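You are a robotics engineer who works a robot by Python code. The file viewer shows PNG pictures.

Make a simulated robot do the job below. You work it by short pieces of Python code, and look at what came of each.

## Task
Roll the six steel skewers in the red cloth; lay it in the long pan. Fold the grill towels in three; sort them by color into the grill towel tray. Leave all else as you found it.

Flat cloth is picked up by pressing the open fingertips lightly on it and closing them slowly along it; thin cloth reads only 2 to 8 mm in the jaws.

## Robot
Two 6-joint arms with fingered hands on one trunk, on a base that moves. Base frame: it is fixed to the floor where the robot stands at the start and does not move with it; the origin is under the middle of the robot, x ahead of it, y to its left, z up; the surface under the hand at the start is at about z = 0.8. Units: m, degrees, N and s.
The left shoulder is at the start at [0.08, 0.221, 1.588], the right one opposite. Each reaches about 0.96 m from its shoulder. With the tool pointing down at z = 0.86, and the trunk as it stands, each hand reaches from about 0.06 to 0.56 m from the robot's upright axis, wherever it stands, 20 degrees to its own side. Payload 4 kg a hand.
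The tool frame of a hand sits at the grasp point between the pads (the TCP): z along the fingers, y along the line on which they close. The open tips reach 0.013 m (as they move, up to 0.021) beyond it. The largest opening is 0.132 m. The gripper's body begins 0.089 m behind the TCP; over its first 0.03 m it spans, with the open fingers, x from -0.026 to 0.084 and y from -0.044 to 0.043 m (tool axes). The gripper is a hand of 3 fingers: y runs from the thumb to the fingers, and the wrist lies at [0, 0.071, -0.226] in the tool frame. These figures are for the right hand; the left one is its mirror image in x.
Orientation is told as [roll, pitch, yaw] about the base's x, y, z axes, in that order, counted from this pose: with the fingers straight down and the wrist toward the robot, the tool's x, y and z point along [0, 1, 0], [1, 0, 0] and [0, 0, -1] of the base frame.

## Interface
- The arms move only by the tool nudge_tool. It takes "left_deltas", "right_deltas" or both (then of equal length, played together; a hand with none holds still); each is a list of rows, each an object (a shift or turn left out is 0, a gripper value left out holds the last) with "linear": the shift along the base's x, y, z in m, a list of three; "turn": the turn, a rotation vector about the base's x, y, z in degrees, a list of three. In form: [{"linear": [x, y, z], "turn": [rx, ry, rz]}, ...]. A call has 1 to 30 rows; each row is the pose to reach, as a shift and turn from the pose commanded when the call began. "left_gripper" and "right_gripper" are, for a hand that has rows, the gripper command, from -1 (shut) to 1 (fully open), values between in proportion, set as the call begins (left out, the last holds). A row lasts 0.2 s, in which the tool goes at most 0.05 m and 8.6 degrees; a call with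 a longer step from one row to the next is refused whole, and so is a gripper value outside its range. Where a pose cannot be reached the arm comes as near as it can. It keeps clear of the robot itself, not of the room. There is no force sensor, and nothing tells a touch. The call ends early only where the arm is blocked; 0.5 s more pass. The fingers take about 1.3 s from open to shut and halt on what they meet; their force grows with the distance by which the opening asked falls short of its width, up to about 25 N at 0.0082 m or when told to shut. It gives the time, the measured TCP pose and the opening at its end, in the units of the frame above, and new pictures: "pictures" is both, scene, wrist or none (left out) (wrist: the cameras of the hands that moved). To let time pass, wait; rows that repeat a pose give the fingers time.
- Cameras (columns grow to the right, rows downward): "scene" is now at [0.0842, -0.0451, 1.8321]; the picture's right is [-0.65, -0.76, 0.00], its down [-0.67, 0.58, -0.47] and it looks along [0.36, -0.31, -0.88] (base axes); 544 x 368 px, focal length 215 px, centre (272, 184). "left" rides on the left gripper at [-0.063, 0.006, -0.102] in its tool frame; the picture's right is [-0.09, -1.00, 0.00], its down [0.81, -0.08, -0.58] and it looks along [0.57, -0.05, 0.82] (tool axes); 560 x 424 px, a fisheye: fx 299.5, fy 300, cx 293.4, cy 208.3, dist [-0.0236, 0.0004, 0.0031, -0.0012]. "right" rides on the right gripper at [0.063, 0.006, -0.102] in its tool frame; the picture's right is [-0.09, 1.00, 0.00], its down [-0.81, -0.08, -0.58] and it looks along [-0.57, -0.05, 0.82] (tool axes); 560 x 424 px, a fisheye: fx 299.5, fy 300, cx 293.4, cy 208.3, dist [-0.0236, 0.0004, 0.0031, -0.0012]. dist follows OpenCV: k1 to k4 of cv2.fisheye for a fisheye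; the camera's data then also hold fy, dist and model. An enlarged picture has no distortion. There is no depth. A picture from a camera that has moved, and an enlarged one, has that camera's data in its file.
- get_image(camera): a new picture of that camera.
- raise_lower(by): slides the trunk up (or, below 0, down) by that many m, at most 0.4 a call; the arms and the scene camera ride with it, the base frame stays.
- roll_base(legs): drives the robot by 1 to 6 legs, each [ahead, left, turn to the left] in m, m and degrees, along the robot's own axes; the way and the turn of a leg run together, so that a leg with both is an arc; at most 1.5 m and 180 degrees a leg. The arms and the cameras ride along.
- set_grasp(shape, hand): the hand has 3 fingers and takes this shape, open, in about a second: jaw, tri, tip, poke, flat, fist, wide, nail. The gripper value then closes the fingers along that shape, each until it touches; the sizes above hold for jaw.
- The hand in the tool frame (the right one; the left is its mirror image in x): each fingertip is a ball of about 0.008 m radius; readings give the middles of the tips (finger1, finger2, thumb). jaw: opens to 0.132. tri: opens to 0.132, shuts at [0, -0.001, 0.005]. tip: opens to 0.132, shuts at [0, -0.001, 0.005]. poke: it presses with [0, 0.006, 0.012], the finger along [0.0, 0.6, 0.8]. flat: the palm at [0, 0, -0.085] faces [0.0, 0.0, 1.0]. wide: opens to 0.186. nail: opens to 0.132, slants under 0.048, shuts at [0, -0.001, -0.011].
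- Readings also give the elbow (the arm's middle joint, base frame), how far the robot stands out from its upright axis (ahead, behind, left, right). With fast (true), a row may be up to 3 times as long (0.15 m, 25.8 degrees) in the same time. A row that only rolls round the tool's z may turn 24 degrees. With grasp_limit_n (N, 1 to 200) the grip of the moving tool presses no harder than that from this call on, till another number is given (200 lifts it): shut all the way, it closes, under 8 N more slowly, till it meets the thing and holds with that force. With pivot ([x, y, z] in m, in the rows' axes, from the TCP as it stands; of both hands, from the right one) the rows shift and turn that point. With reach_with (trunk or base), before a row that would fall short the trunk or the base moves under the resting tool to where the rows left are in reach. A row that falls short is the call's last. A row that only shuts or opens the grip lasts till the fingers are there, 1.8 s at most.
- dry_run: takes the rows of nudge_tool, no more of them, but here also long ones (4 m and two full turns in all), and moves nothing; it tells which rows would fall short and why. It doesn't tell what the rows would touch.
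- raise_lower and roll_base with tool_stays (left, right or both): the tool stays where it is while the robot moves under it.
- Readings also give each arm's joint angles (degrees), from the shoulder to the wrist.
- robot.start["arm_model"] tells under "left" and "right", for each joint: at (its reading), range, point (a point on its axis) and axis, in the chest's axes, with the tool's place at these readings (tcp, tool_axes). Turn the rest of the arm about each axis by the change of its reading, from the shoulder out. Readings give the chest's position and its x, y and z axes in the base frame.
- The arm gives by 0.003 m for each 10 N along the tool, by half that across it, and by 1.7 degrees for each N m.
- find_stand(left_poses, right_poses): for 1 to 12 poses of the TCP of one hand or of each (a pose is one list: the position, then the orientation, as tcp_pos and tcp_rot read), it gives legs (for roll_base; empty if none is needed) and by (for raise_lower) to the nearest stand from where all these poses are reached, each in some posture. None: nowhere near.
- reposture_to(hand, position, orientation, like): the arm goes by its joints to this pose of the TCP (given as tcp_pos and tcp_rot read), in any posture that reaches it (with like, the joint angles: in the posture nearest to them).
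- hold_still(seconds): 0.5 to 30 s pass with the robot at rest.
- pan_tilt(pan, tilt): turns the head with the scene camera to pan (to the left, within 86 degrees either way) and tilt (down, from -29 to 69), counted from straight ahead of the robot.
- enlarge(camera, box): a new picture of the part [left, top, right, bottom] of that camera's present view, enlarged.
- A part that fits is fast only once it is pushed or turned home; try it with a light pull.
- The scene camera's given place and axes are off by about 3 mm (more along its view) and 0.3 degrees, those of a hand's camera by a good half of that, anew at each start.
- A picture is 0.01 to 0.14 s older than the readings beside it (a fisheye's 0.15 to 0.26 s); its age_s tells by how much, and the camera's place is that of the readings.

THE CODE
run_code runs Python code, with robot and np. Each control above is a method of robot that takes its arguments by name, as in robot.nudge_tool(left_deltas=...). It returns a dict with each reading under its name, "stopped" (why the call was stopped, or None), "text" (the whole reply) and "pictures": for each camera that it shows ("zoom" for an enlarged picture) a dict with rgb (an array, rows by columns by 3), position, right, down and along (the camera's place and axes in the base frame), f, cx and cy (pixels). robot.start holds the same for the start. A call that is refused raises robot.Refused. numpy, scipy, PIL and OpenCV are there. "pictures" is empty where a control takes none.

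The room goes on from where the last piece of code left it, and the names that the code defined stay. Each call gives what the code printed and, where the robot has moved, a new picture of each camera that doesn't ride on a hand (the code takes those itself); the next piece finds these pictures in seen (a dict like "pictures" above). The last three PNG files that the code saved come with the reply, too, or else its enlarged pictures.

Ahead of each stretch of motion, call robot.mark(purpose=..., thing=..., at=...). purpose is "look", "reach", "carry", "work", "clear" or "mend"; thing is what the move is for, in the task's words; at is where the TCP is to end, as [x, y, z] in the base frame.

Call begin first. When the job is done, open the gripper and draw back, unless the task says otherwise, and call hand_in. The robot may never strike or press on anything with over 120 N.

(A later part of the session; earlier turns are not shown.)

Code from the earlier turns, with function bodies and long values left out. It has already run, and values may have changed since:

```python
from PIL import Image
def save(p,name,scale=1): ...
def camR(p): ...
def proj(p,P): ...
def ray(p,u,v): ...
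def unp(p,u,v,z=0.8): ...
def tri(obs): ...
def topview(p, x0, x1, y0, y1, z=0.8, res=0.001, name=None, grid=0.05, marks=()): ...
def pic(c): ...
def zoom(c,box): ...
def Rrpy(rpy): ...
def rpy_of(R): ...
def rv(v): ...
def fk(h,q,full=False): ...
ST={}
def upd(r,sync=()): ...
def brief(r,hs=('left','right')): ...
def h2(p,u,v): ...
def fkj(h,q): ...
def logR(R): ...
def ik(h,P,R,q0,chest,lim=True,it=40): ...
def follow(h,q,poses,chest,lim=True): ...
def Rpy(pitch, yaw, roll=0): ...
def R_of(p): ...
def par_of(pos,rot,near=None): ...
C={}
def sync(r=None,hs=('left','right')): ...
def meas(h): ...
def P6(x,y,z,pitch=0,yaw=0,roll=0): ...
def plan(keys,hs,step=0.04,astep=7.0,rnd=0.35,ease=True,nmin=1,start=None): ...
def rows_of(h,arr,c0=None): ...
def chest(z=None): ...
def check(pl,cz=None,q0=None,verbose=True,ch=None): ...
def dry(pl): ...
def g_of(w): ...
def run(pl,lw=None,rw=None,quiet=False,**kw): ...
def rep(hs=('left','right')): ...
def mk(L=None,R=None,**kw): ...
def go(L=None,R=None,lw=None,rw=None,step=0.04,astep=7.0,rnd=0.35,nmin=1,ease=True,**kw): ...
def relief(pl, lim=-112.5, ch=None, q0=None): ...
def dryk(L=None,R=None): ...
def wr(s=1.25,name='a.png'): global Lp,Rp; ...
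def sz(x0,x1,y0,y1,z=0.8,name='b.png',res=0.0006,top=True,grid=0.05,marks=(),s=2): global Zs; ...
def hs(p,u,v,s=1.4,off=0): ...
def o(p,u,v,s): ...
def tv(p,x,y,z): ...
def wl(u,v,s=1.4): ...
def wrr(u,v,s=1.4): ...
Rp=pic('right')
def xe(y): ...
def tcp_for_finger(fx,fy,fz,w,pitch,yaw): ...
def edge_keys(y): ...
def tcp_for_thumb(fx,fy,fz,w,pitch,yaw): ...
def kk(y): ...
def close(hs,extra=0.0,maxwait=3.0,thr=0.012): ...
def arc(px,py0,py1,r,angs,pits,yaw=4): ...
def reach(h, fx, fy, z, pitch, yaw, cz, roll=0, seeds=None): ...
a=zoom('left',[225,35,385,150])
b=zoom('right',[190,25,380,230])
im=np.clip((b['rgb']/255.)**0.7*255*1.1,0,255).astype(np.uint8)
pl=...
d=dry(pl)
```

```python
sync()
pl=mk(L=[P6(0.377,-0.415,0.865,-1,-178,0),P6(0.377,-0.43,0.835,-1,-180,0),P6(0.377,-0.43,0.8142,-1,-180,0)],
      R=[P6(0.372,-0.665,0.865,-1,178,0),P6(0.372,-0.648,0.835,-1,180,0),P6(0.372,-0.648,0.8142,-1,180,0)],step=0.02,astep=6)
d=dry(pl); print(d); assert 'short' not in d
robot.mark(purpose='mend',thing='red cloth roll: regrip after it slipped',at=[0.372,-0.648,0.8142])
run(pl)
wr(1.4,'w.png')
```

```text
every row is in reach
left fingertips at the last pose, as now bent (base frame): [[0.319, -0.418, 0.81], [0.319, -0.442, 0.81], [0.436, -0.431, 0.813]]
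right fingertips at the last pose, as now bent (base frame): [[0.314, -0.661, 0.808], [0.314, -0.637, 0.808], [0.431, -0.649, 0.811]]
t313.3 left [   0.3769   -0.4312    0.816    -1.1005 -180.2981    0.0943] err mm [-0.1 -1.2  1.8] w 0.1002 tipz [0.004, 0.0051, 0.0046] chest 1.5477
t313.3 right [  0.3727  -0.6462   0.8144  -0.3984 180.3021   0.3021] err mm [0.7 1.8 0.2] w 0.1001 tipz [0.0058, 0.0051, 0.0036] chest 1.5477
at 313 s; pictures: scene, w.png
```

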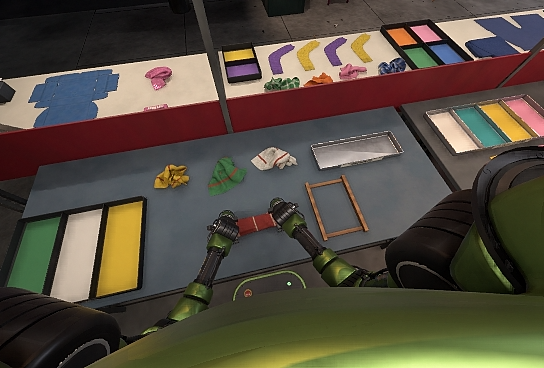

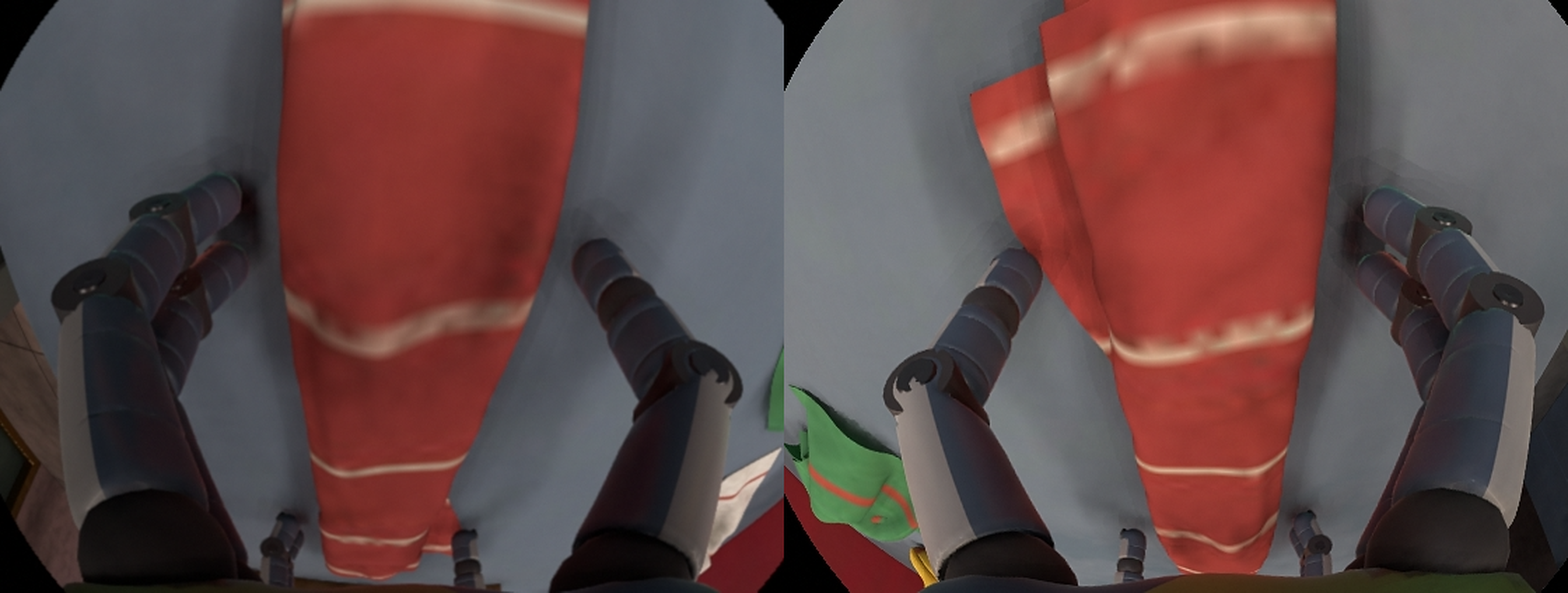

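```python
go(L=[C['left']+[0,0,-0.0018,0,0,0]],R=[C['right']+[0,0,0,0,0,0]],lw=0,rw=0,grasp_limit_n=18)
for i in range(3):
    upd(robot.hold_still(seconds=0.7)); print(ST['t'],ST['left_gripper_width'],ST['right_gripper_width'],ST['left_fingertips'],ST['right_fingertips'])
rep()
wr(1.4,'w.png')
```

```text
t314.2 left [   0.3759   -0.4291    0.8141   -0.801  -180.2972    0.1958] err mm [-1.1  0.9  1.7] w 0.0821 tipz [0.004, 0.0047, 0.0039] chest 1.5477
t314.2 right [  0.3724  -0.6463   0.8144  -0.3984 180.3021   0.3021] err mm [0.4 1.7 0.2] w 0.0804 tipz [0.0056, 0.0046, 0.0042] chest 1.5477
315.0 0.0611 0.0575 [[-0.0119, 0.0402, 0.0046], [0.0121, 0.0414, 0.005], [-0.0006, -0.0368, 0.0035]] [[0.0127, 0.0352, 0.0039], [-0.012, 0.0368, 0.0053], [-0.0003, -0.0388, 0.0045]]
315.8 0.0476 0.0465 [[-0.0122, 0.0364, 0.0049], [0.0116, 0.0357, 0.0044], [0.0004, -0.0309, 0.0046]] [[0.0118, 0.0289, 0.0045], [-0.0123, 0.029, 0.0051], [-0.0003, -0.036, 0.0051]]
316.6 0.0428 0.0433 [[-0.0115, 0.03, 0.004], [0.012, 0.03, 0.0042], [0.0004, -0.0233, 0.0019]] [[0.012, 0.0209, 0.0057], [-0.0122, 0.0219, 0.0063], [0.0001, -0.0398, 0.0036]]
t316.6 left [   0.3756   -0.4292    0.8136   -0.8015 -180.2958    0.2958] err mm [-1.4  0.8  1.2] w 0.0428 tipz [0.004, 0.0042, 0.0019] chest 1.547
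t316.6 right [  0.3719  -0.647    0.8158  -0.5982 180.2052   0.5021] err mm [-0.1  1.   1.6] w 0.0433 tipz [0.0057, 0.0063, 0.0036] chest 1.547
at 317 s; pictures: scene, w.png
```

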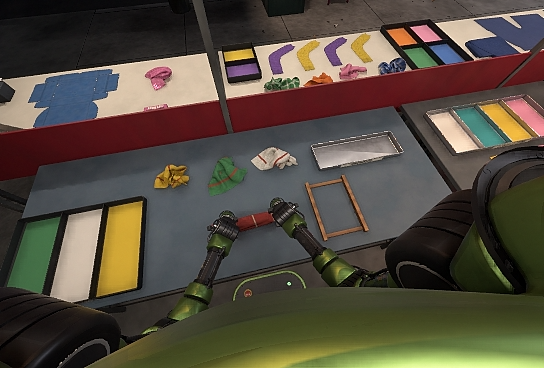

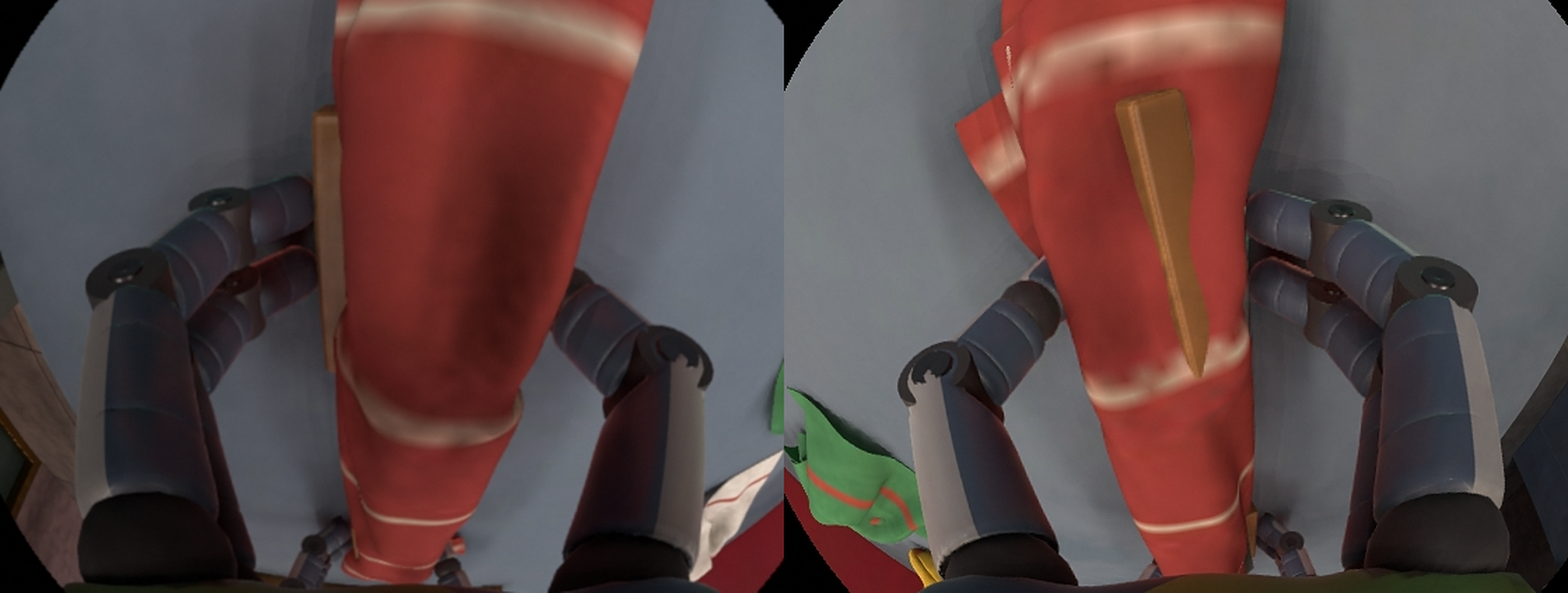

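```python
robot.mark(purpose='mend',thing='red cloth roll: ease the squeeze',at=list(C['right'][:3]))
go(L=[C['left']],R=[C['right']],lw=0.10,rw=0.10,grasp_limit_n=200)
upd(robot.hold_still(seconds=0.6)); rep()
wr(1.4,'w.png')
```

```text
t318.5 left [   0.3755   -0.4293    0.8137   -0.901  -180.2969    0.1953] err mm [-1.5  0.7  1.3] w 0.0997 tipz [0.0051, 0.0049, 0.0038] chest 1.5471
t318.5 right [  0.372   -0.6472   0.8153  -0.4995 180.1026   0.3009] err mm [0.  0.8 1.1] w 0.1014 tipz [0.0058, 0.0053, 0.0043] chest 1.5471
t319.1 left [   0.3756   -0.4293    0.8139   -0.801  -180.2972    0.1958] err mm [-1.4  0.7  1.5] w 0.0995 tipz [0.0051, 0.0049, 0.0038] chest 1.5471
t319.1 right [  0.372   -0.6472   0.8152  -0.4995 180.1026   0.3009] err mm [0.  0.8 1. ] w 0.1004 tipz [0.005, 0.006, 0.0043] chest 1.5471
at 319 s; pictures: scene, w.png
```

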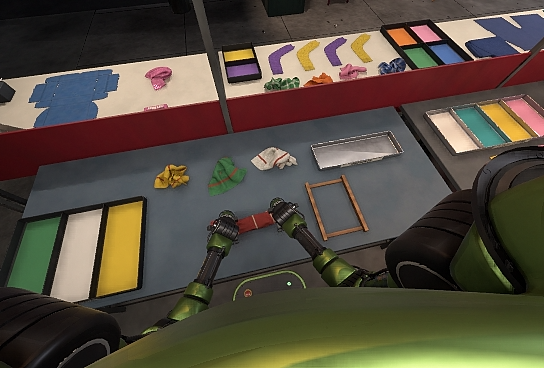

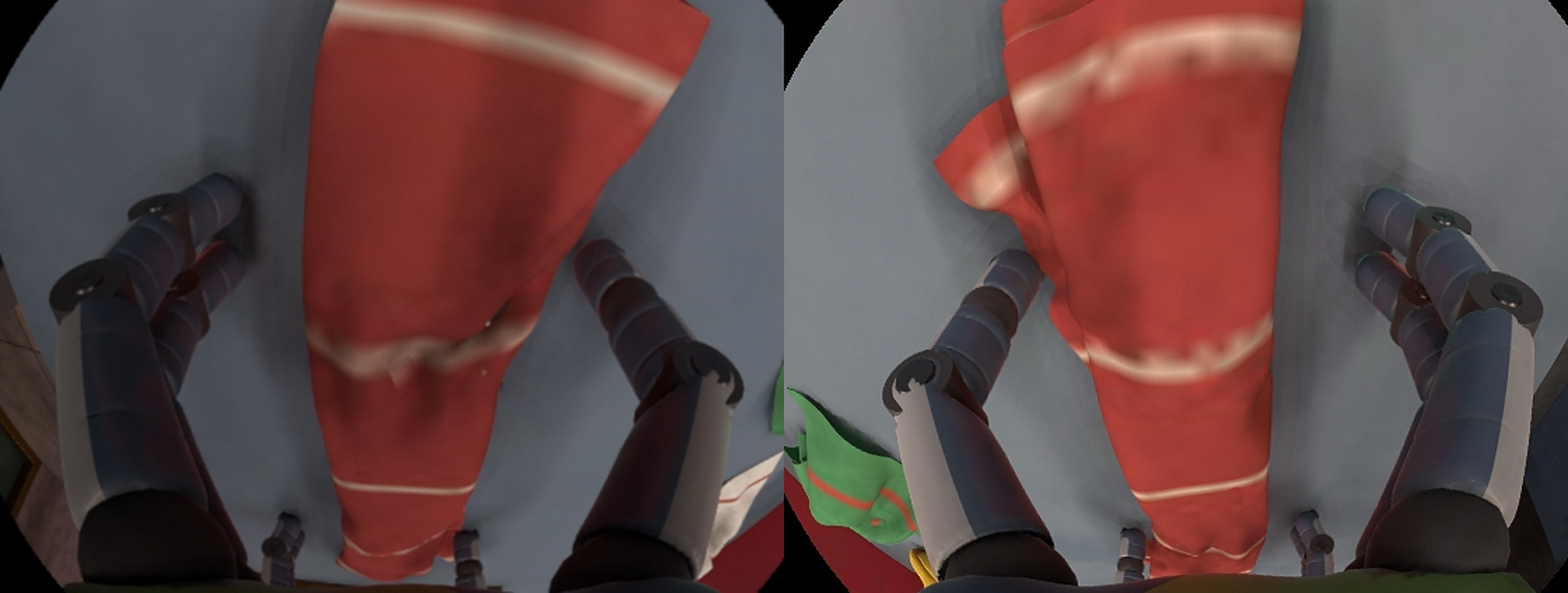

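```python
print('L handle end',unp(Lp,325/1.4,107/1.4,0.815).round(4),unp(Lp,330/1.4,372/1.4,0.812).round(4))
print('R handle end',unp(Rp,(1150-784)/1.4,97/1.4,0.828).round(4),unp(Rp,(1198-784)/1.4,378/1.4,0.828).round(4))
def br(p,name,s=1.5,g=0.75):
    im=np.clip((p['rgb']/255.)**g*255*1.05,0,255).astype(np.uint8); Image.fromarray(im).resize((int(im.shape[1]*s),int(im.shape[0]*s)),Image.LANCZOS).save(name)
br(zoom('left',[210,160,430,380]),'a.png',1.7)
br(zoom('right',[90,0,400,310]),'b.png',1.7)
sz(0.28,0.48,-0.65,-0.42,z=0.82,name='s.png',top=False)
```

```text
L handle end [ 0.3506 -0.386   0.815 ] [ 0.3503 -0.4787  0.812 ]
R handle end [ 0.3763 -0.6976  0.828 ] [ 0.3734 -0.6148  0.828 ]
at 320 s; pictures: a.png, b.png, s.png
```

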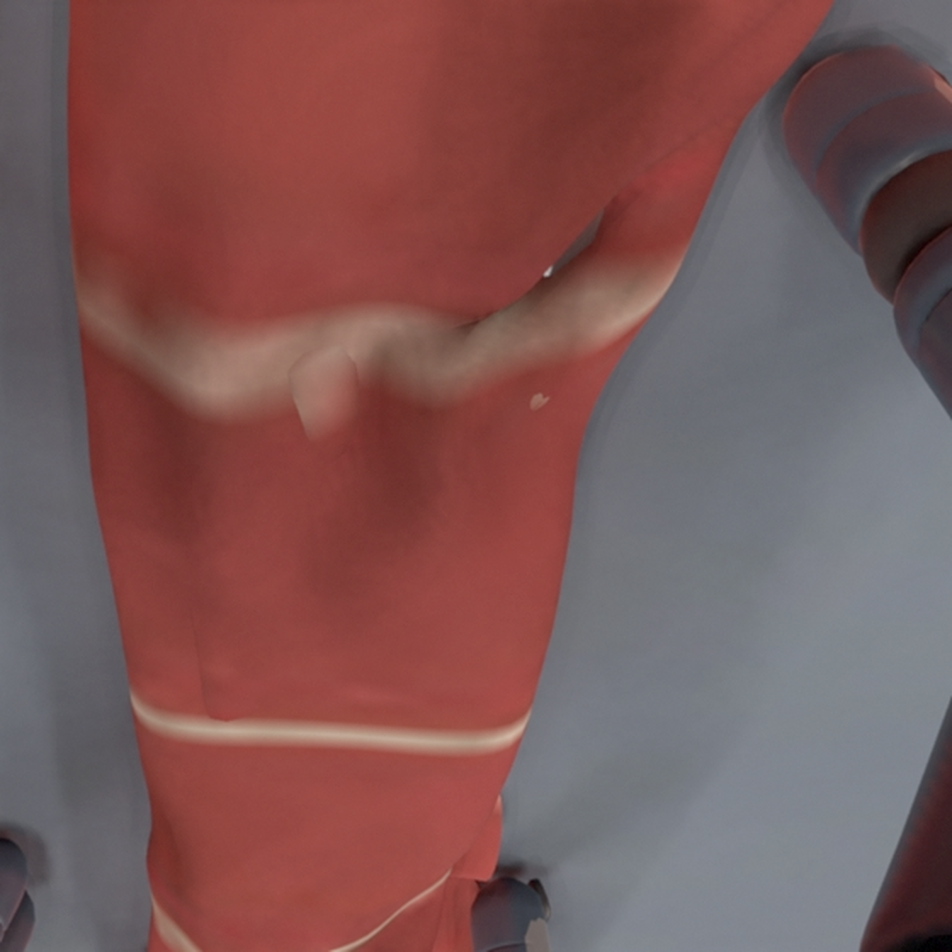

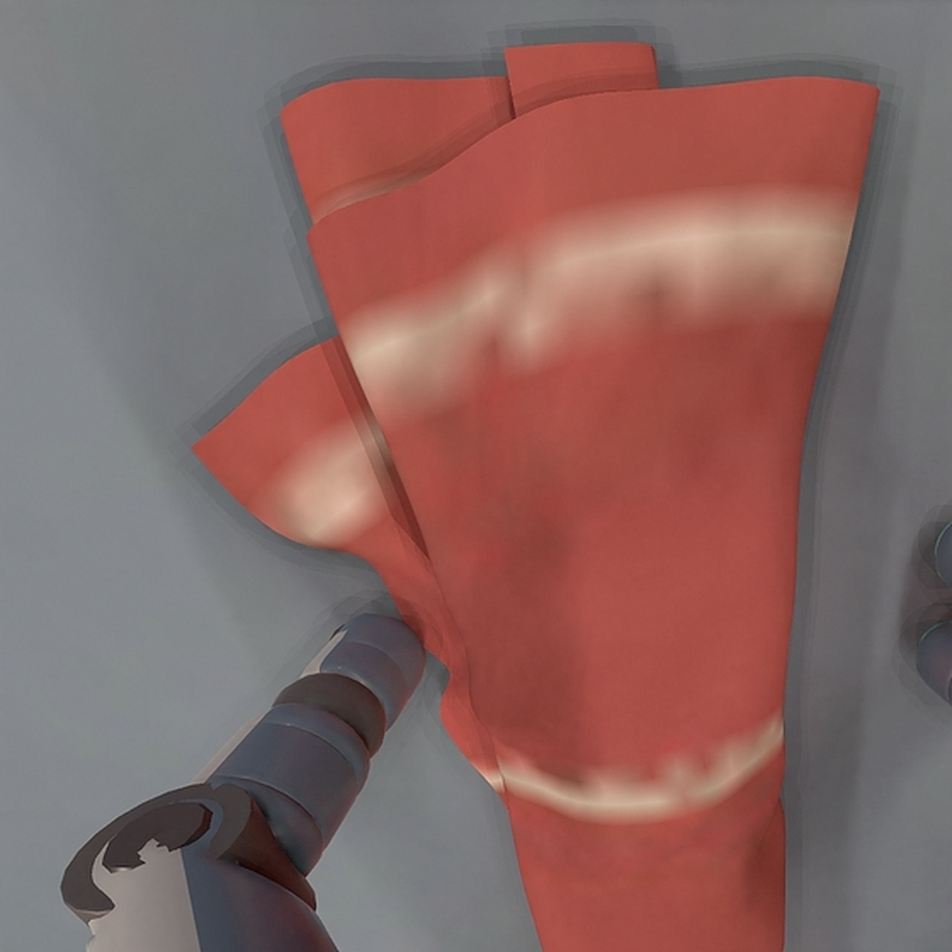

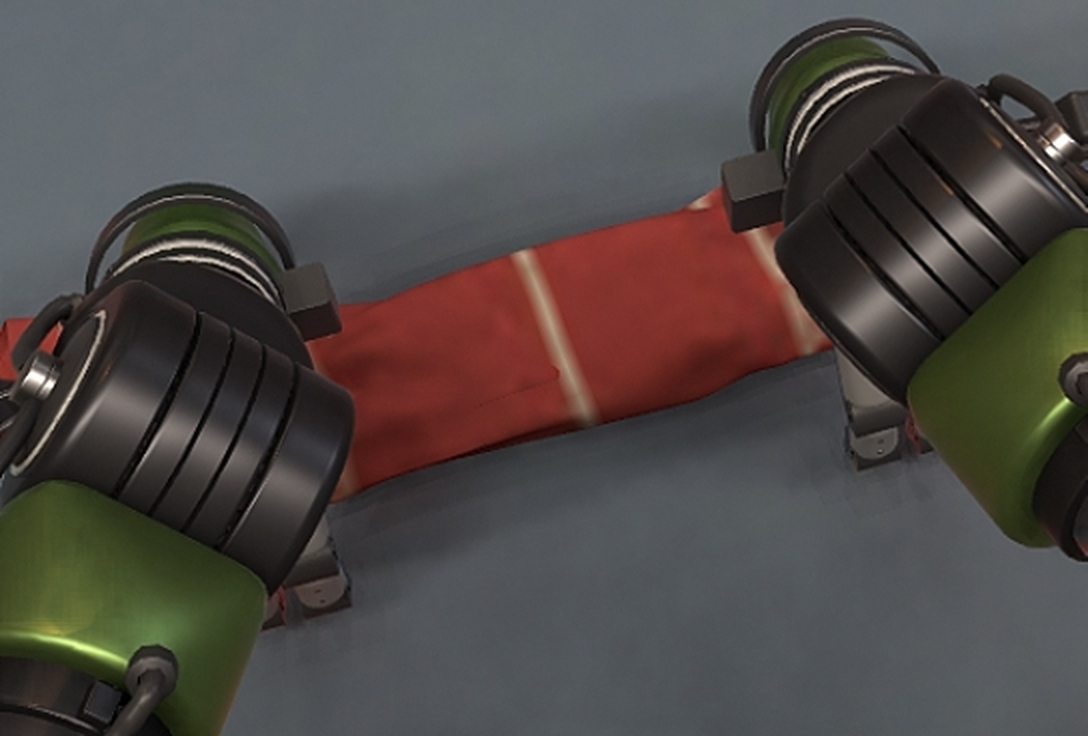

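```python
za=zoom('left',[320,195,390,265]); br(za,'a.png',1.6,0.6)
zb=zoom('right',[220,330,400,424]); br(zb,'b.png',1.8,0.7)
print(unp(Lp,490/1.4,320/1.4,0.812))
```

```text
[ 0.4034 -0.4501  0.812 ]
at 320 s; pictures: a.png, b.png
```

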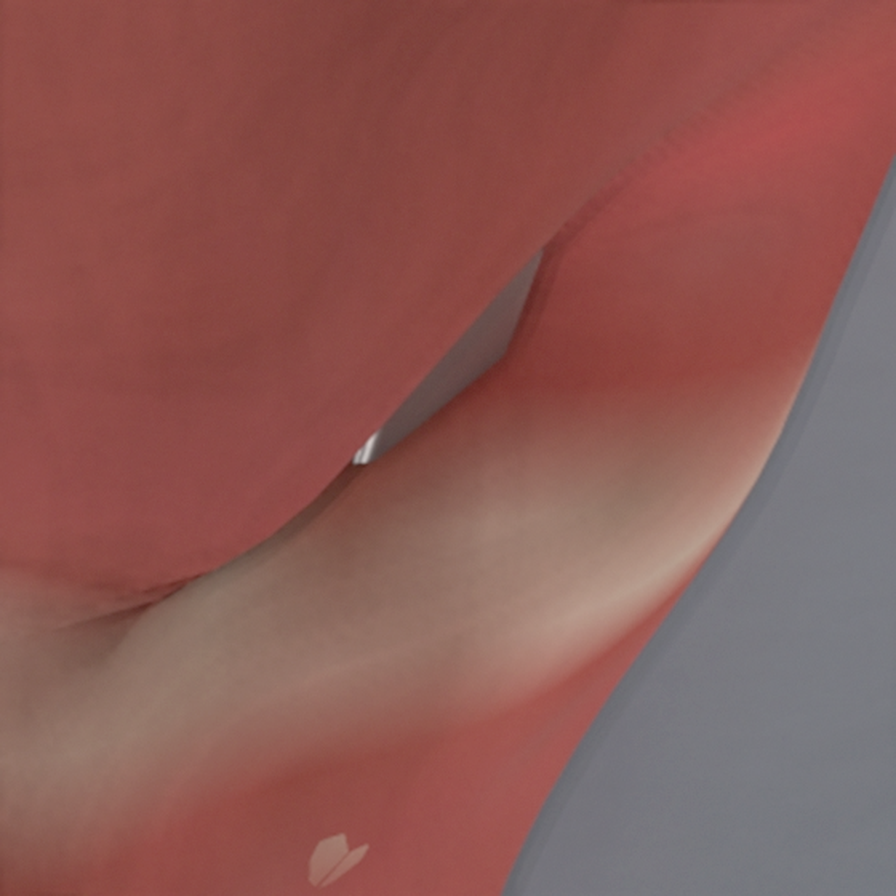

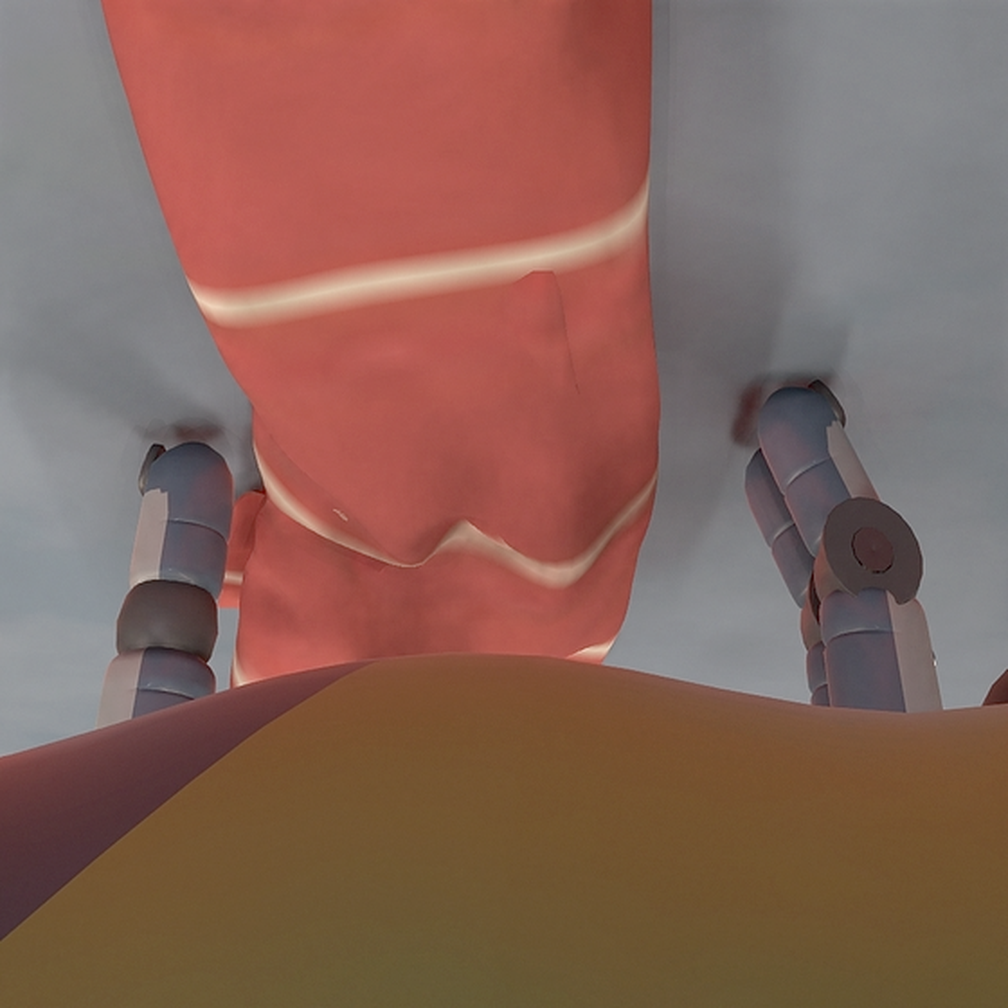

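```python
pl=mk(L=[P6(0.379,-0.42,0.845,0,-180,0),P6(0.385,-0.362,0.85,0,-180,0)],
      R=[P6(0.372,-0.658,0.845,0,180,0),P6(0.372,-0.718,0.85,0,178,0)],step=0.025,astep=6)
check(pl); d=dry(pl); print(d); assert 'short' not in d
robot.mark(purpose='reach',thing='ends of the red cloth roll',at=[0.372,-0.718,0.85])
run(pl)
wr(1.4,'w.png')
a=topview(Lp,0.31,0.47,-0.47,-0.30,z=0.805,res=0.0003,name='a.png',grid=0.02)
b=topview(Rp,0.30,0.46,-0.77,-0.60,z=0.805,res=0.0003,name='b.png',grid=0.02)
```

```text
left n 5 bad [] min [ -24.  -16.    0.   88.  -27.  -44. -158.] max [ -10.  -13.    0.   95.  -14.  -41. -137.] maxstep 7.0
right n 5 bad [] min [ -22.  -14.    0.   87.  -18.  -41. -170.] max [  -9.  -12.    0.   94.   -7.  -38. -152.] maxstep 6.0
every row is in reach
left fingertips at the last pose, as now bent (base frame): [[0.327, -0.35, 0.846], [0.326, -0.374, 0.846], [0.444, -0.363, 0.848]]
right fingertips at the last pose, as now bent (base frame): [[0.314, -0.729, 0.845], [0.315, -0.705, 0.845], [0.431, -0.721, 0.846]]
t321.2 left [   0.3837   -0.3607    0.8519   -0.1016 -180.2995    0.2995] err mm [-1.3  1.3  1.9] w 0.0991 tipz [0.0051, 0.0053, 0.0038] chest 1.5472
t321.2 right [  0.3719  -0.7177   0.8498   0.3935 178.1986   0.2125] err mm [-0.1  0.3 -0.2] w 0.1004 tipz [0.005, 0.006, 0.0043] chest 1.5472
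at 321 s; pictures: scene, w.png, a.png, b.png
```

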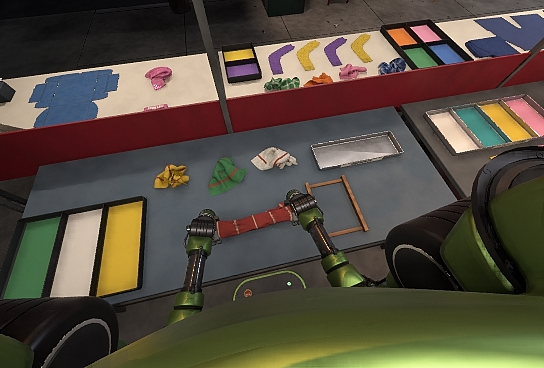

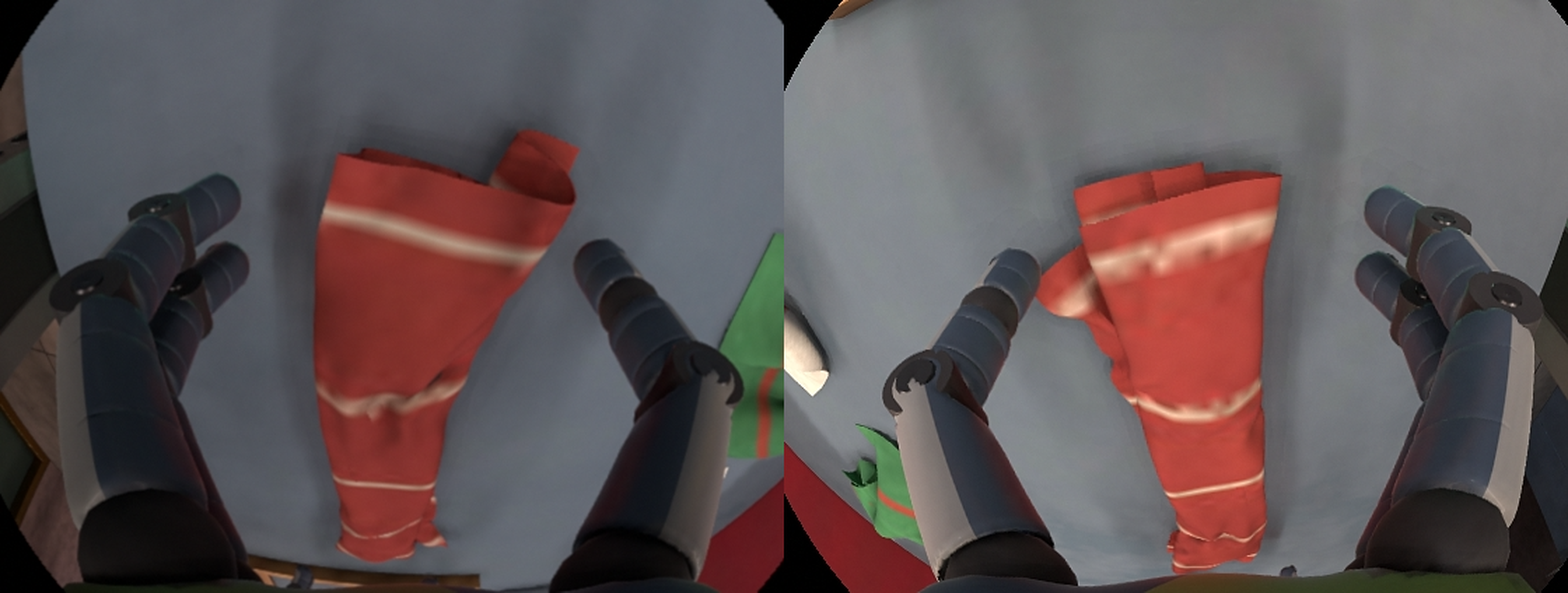

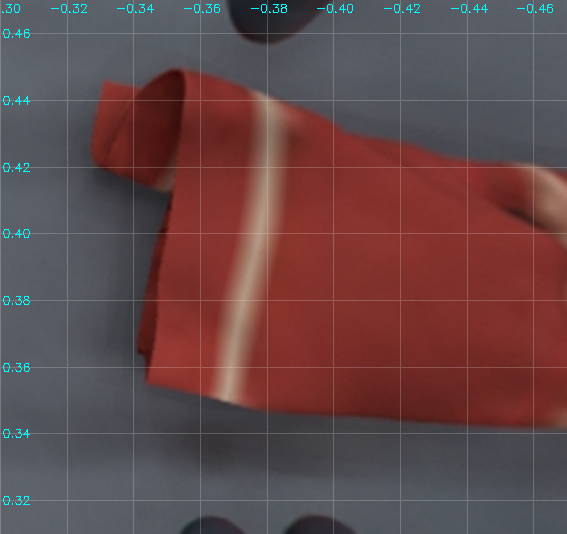

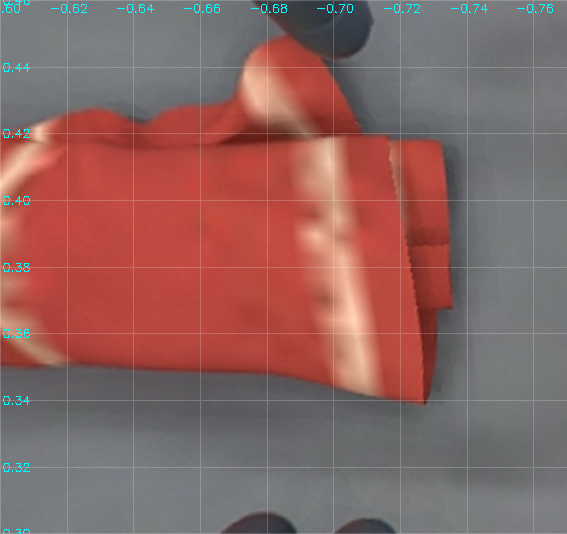

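```python
sync()
pl=mk(L=[P6(0.397,-0.363,0.835,0,-180,0),P6(0.397,-0.363,0.8128,0,-180,0)],
      R=[P6(0.379,-0.717,0.835,0,178,0),P6(0.379,-0.717,0.8128,0,178,0)],step=0.012,astep=6)
check(pl); d=dry(pl); print(d); assert 'short' not in d
robot.mark(purpose='reach',thing='ends of the red cloth roll',at=[0.379,-0.717,0.8128])
run(pl,lw=0.11,rw=0.095)
go(L=[C['left']+[-0.006,0,0,0,0,0]],R=[C['right']],lw=0.04,rw=0.04,nmin=4,grasp_limit_n=200)
wr(1.4,'w.png')
```

```text
left n 5 bad [] min [ -10.  -15.    0.   85.  -16.  -41. -158.] max [ -10.  -12.    0.   94.  -14.  -35. -156.] maxstep 3.0
right n 5 bad [] min [  -9.  -14.    0.   84.   -7.  -40. -171.] max [  -8.  -11.    0.   92.   -6.  -34. -169.] maxstep 2.0
every row is in reach
left fingertips at the last pose, as now bent (base frame): [[0.34, -0.353, 0.807], [0.34, -0.377, 0.807], [0.457, -0.365, 0.808]]
right fingertips at the last pose, as now bent (base frame): [[0.321, -0.728, 0.808], [0.322, -0.704, 0.808], [0.438, -0.72, 0.809]]
t322.6 left [   0.3983   -0.366     0.8124   -0.0007 -179.8      -0.2   ] err mm [ 1.3 -3.  -0.4] w 0.1089 tipz [0.0052, 0.0051, 0.004] chest 1.5473
t322.6 right [  0.3798  -0.7175   0.8141   0.0031 178.2     -0.1   ] err mm [ 0.8 -0.5  1.3] w 0.0967 tipz [0.0046, 0.0056, 0.0053] chest 1.5473
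t324.1 left [   0.3923   -0.3649    0.8139    0.1993 -179.7993   -0.2007] err mm [ 1.3 -1.9  1.1] w 0.0411 tipz [0.0033, 0.0041, 0.0025] chest 1.5471
t324.1 right [  0.3783  -0.7175   0.813   -0.0968 178.1998  -0.1031] err mm [-0.7 -0.5  0.2] w 0.0237 tipz [0.0005, 0.0015, -0.0024] chest 1.5471
at 324 s; pictures: scene, w.png
```

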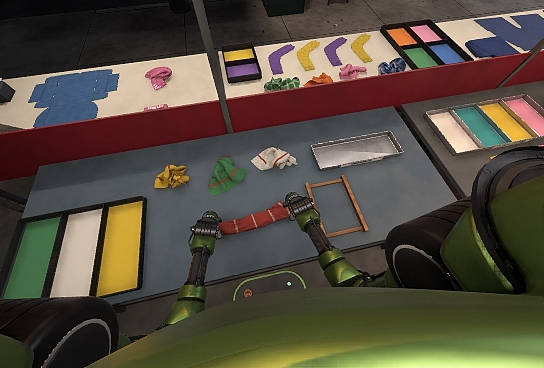

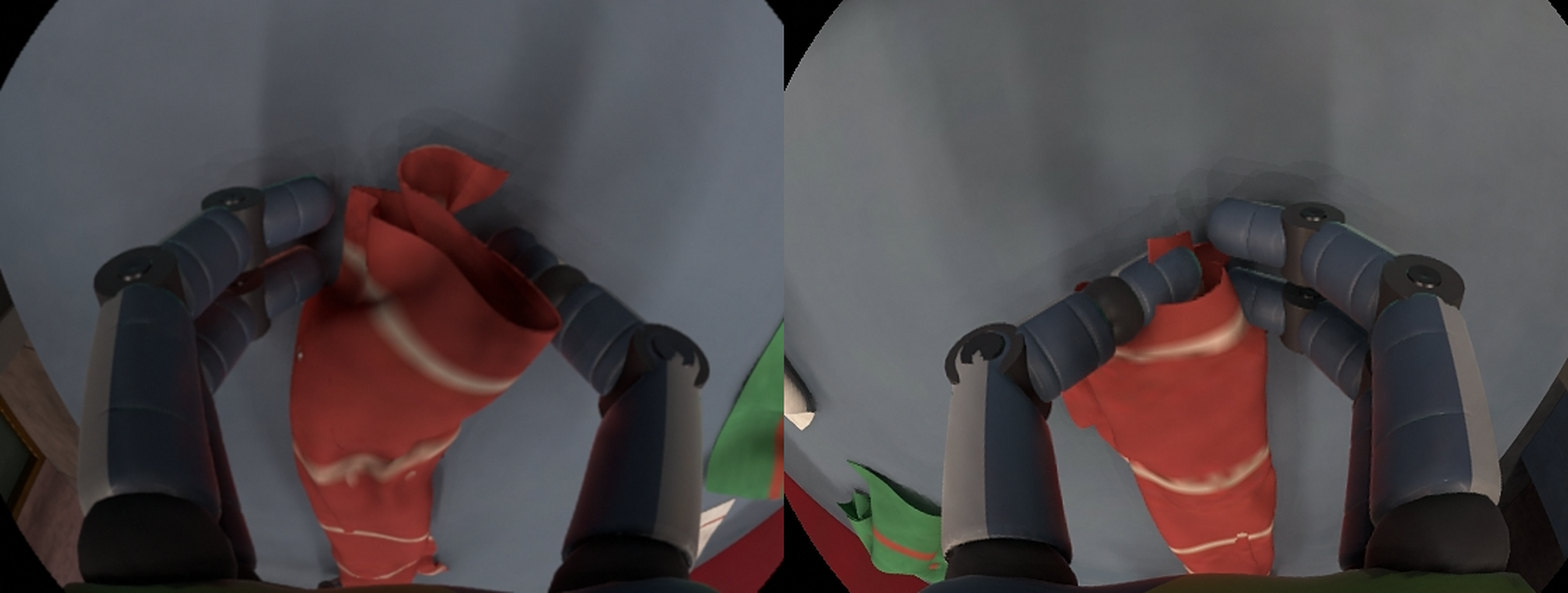

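```python
print(ST['left_fingertips'],ST['right_fingertips'])
br(zoom('left',[190,90,420,320]),'a.png',1.7)
br(zoom('right',[180,120,400,340]),'b.png',1.7)
sz(0.28,0.48,-0.76,-0.32,z=0.815,name='s.png',res=0.0004)
```

```text
[[-0.0119, 0.0284, 0.0033], [0.0113, 0.0285, 0.0041], [-0.0001, -0.025, 0.0025]] [[0.0118, 0.0106, 0.0005], [-0.0122, 0.0114, 0.0015], [-0.0001, -0.0089, -0.0024]]
at 325 s; pictures: a.png, b.png, s.png
```

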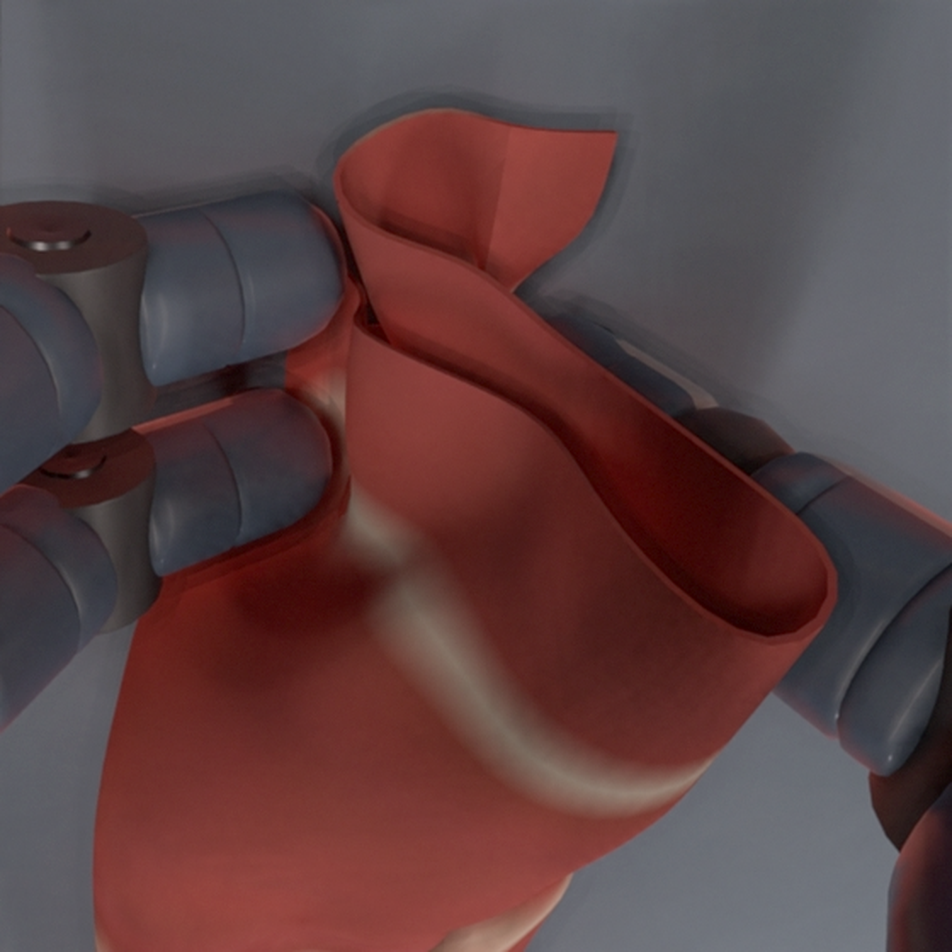

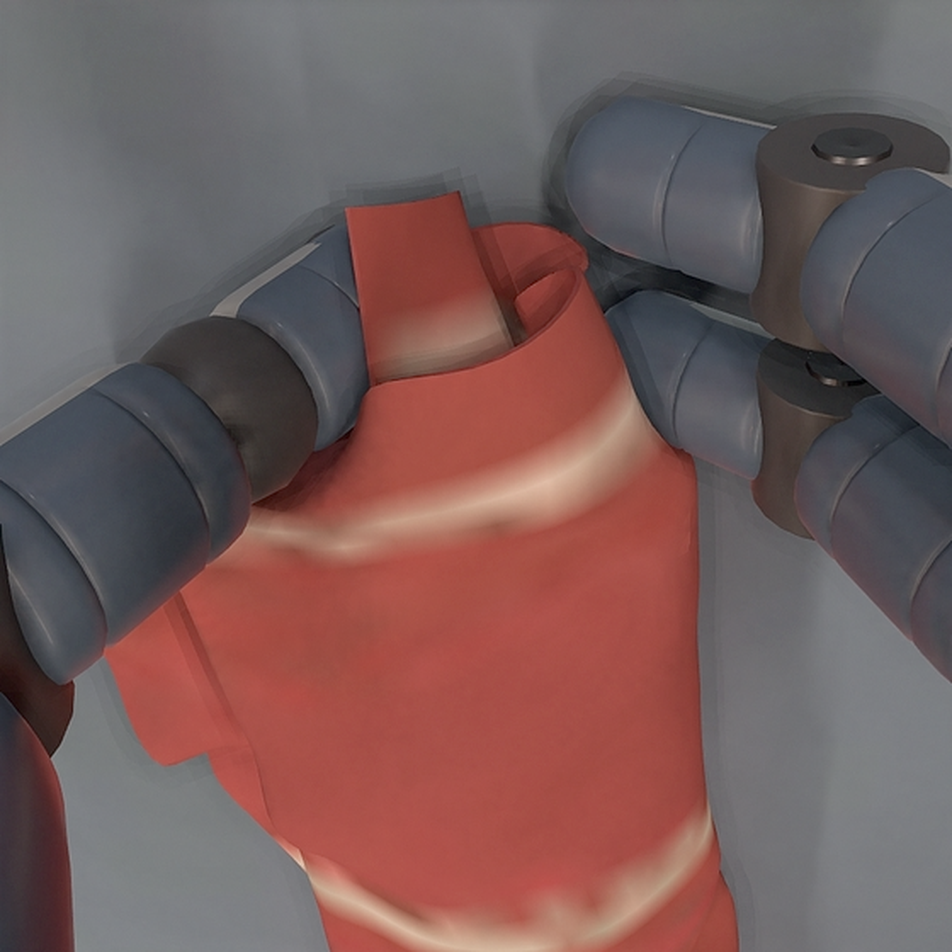

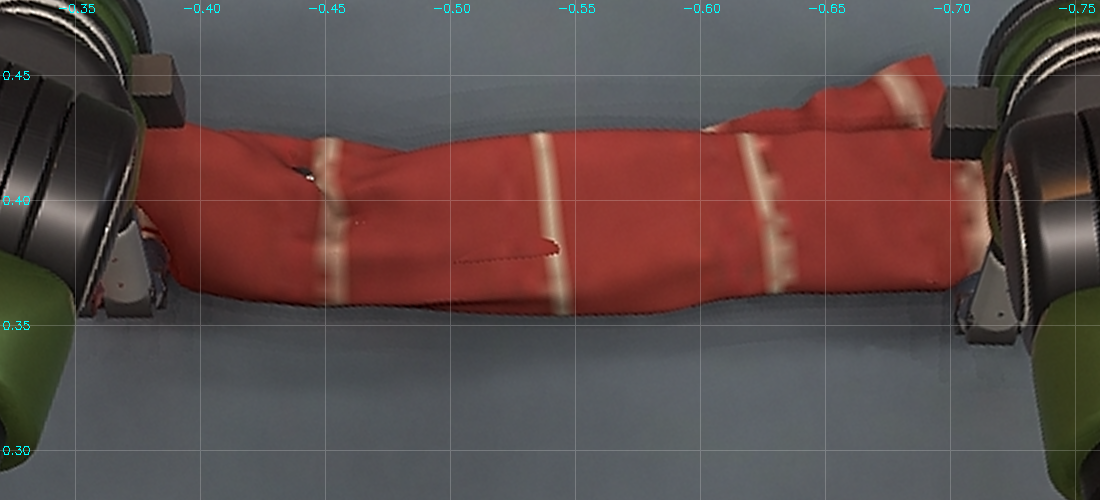

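```python
close(['left','right'],maxwait=1.5)
robot.mark(purpose='carry',thing='red cloth roll',at=list(C['right'][:3]+[0,0,0.035]))
go(L=[C['left']+[-0.003,-0.003,0.035,0,0,0]],R=[C['right']+[0,0.003,0.035,0,0,0]],step=0.008)
print(ST['left_fingertips'],ST['right_fingertips'])
wr(1.4,'w.png')
sz(0.28,0.48,-0.76,-0.32,z=0.83,name='s.png',res=0.0004)
```

```text
left t326.2 w 0.0116 finger-thumb gaps mm [14.3 13.7] thumb [ 0.0002 -0.0048  0.0001]
right t326.2 w 0.0075 finger-thumb gaps mm [ 9.3 12.1] thumb [-0.0001 -0.0044 -0.0015]
t328.1 left [   0.3883   -0.3687    0.8468    0.0997 -179.7998   -0.1003] err mm [ 0.3 -2.7 -1. ] w 0.0105 tipz [0.0035, 0.0031, 0.0001] chest 1.5472
t328.1 right [  0.3802  -0.713    0.8475   0.0031 178.2     -0.1   ] err mm [ 1.2  1.  -0.3] w 0.0069 tipz [0.0025, 0.0031, -0.0015] chest 1.5472
[[-0.0119, 0.0095, 0.0035], [0.0121, 0.008, 0.0031], [0.0002, -0.0048, 0.0001]] [[0.0114, 0.004, 0.0025], [-0.0117, 0.0077, 0.0031], [-0.0001, -0.0044, -0.0015]]
at 329 s; pictures: scene, w.png, s.png
```

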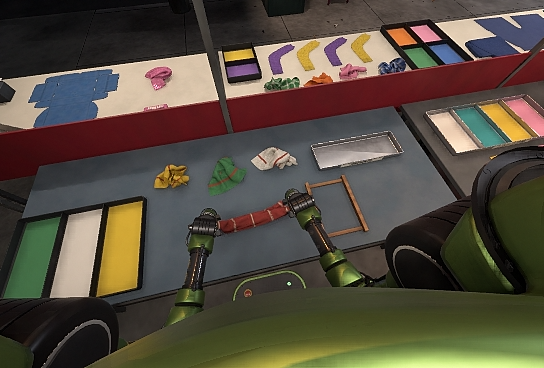

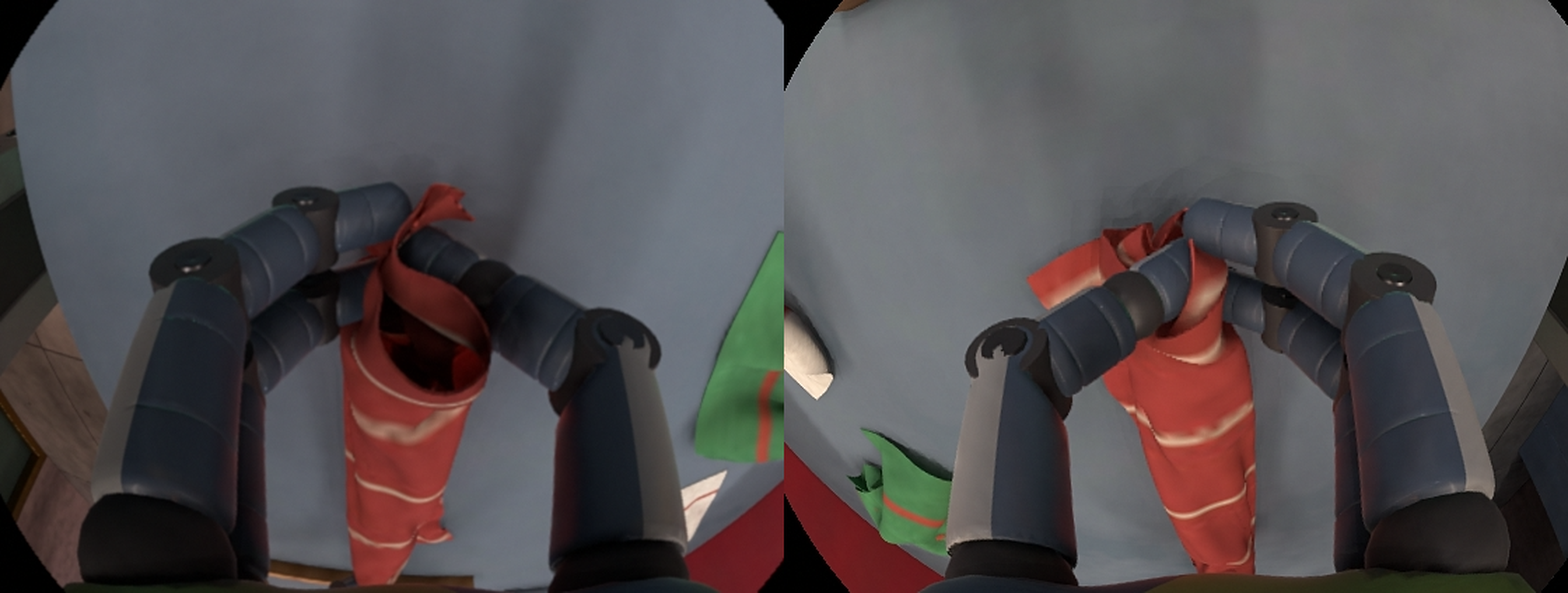

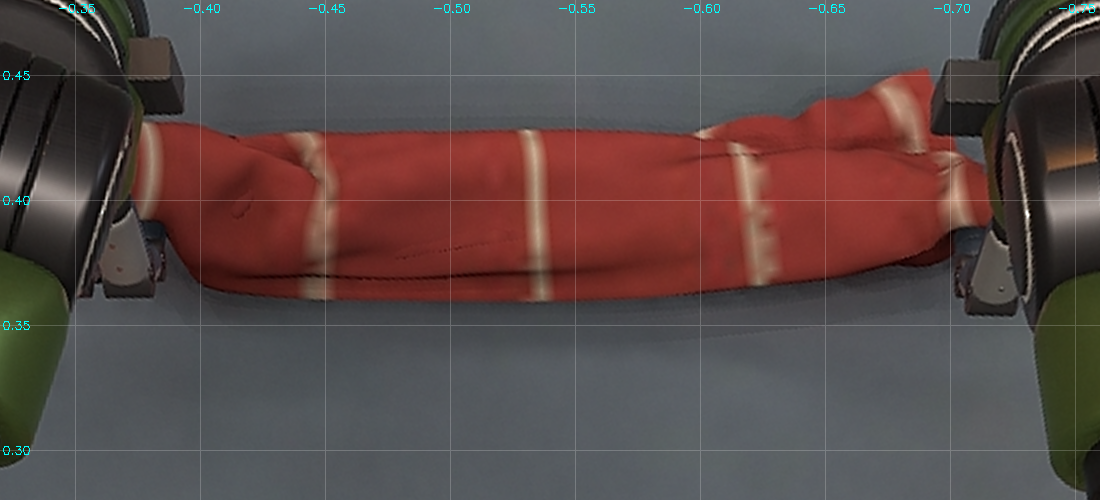

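```python
br(zoom('left',[220,115,390,300]),'a.png',1.7,0.5)
br(zoom('right',[165,130,375,340]),'b.png',1.7,0.6)
print(ST['t'])
```

```text
328.1
at 332 s; pictures: a.png, b.png
```

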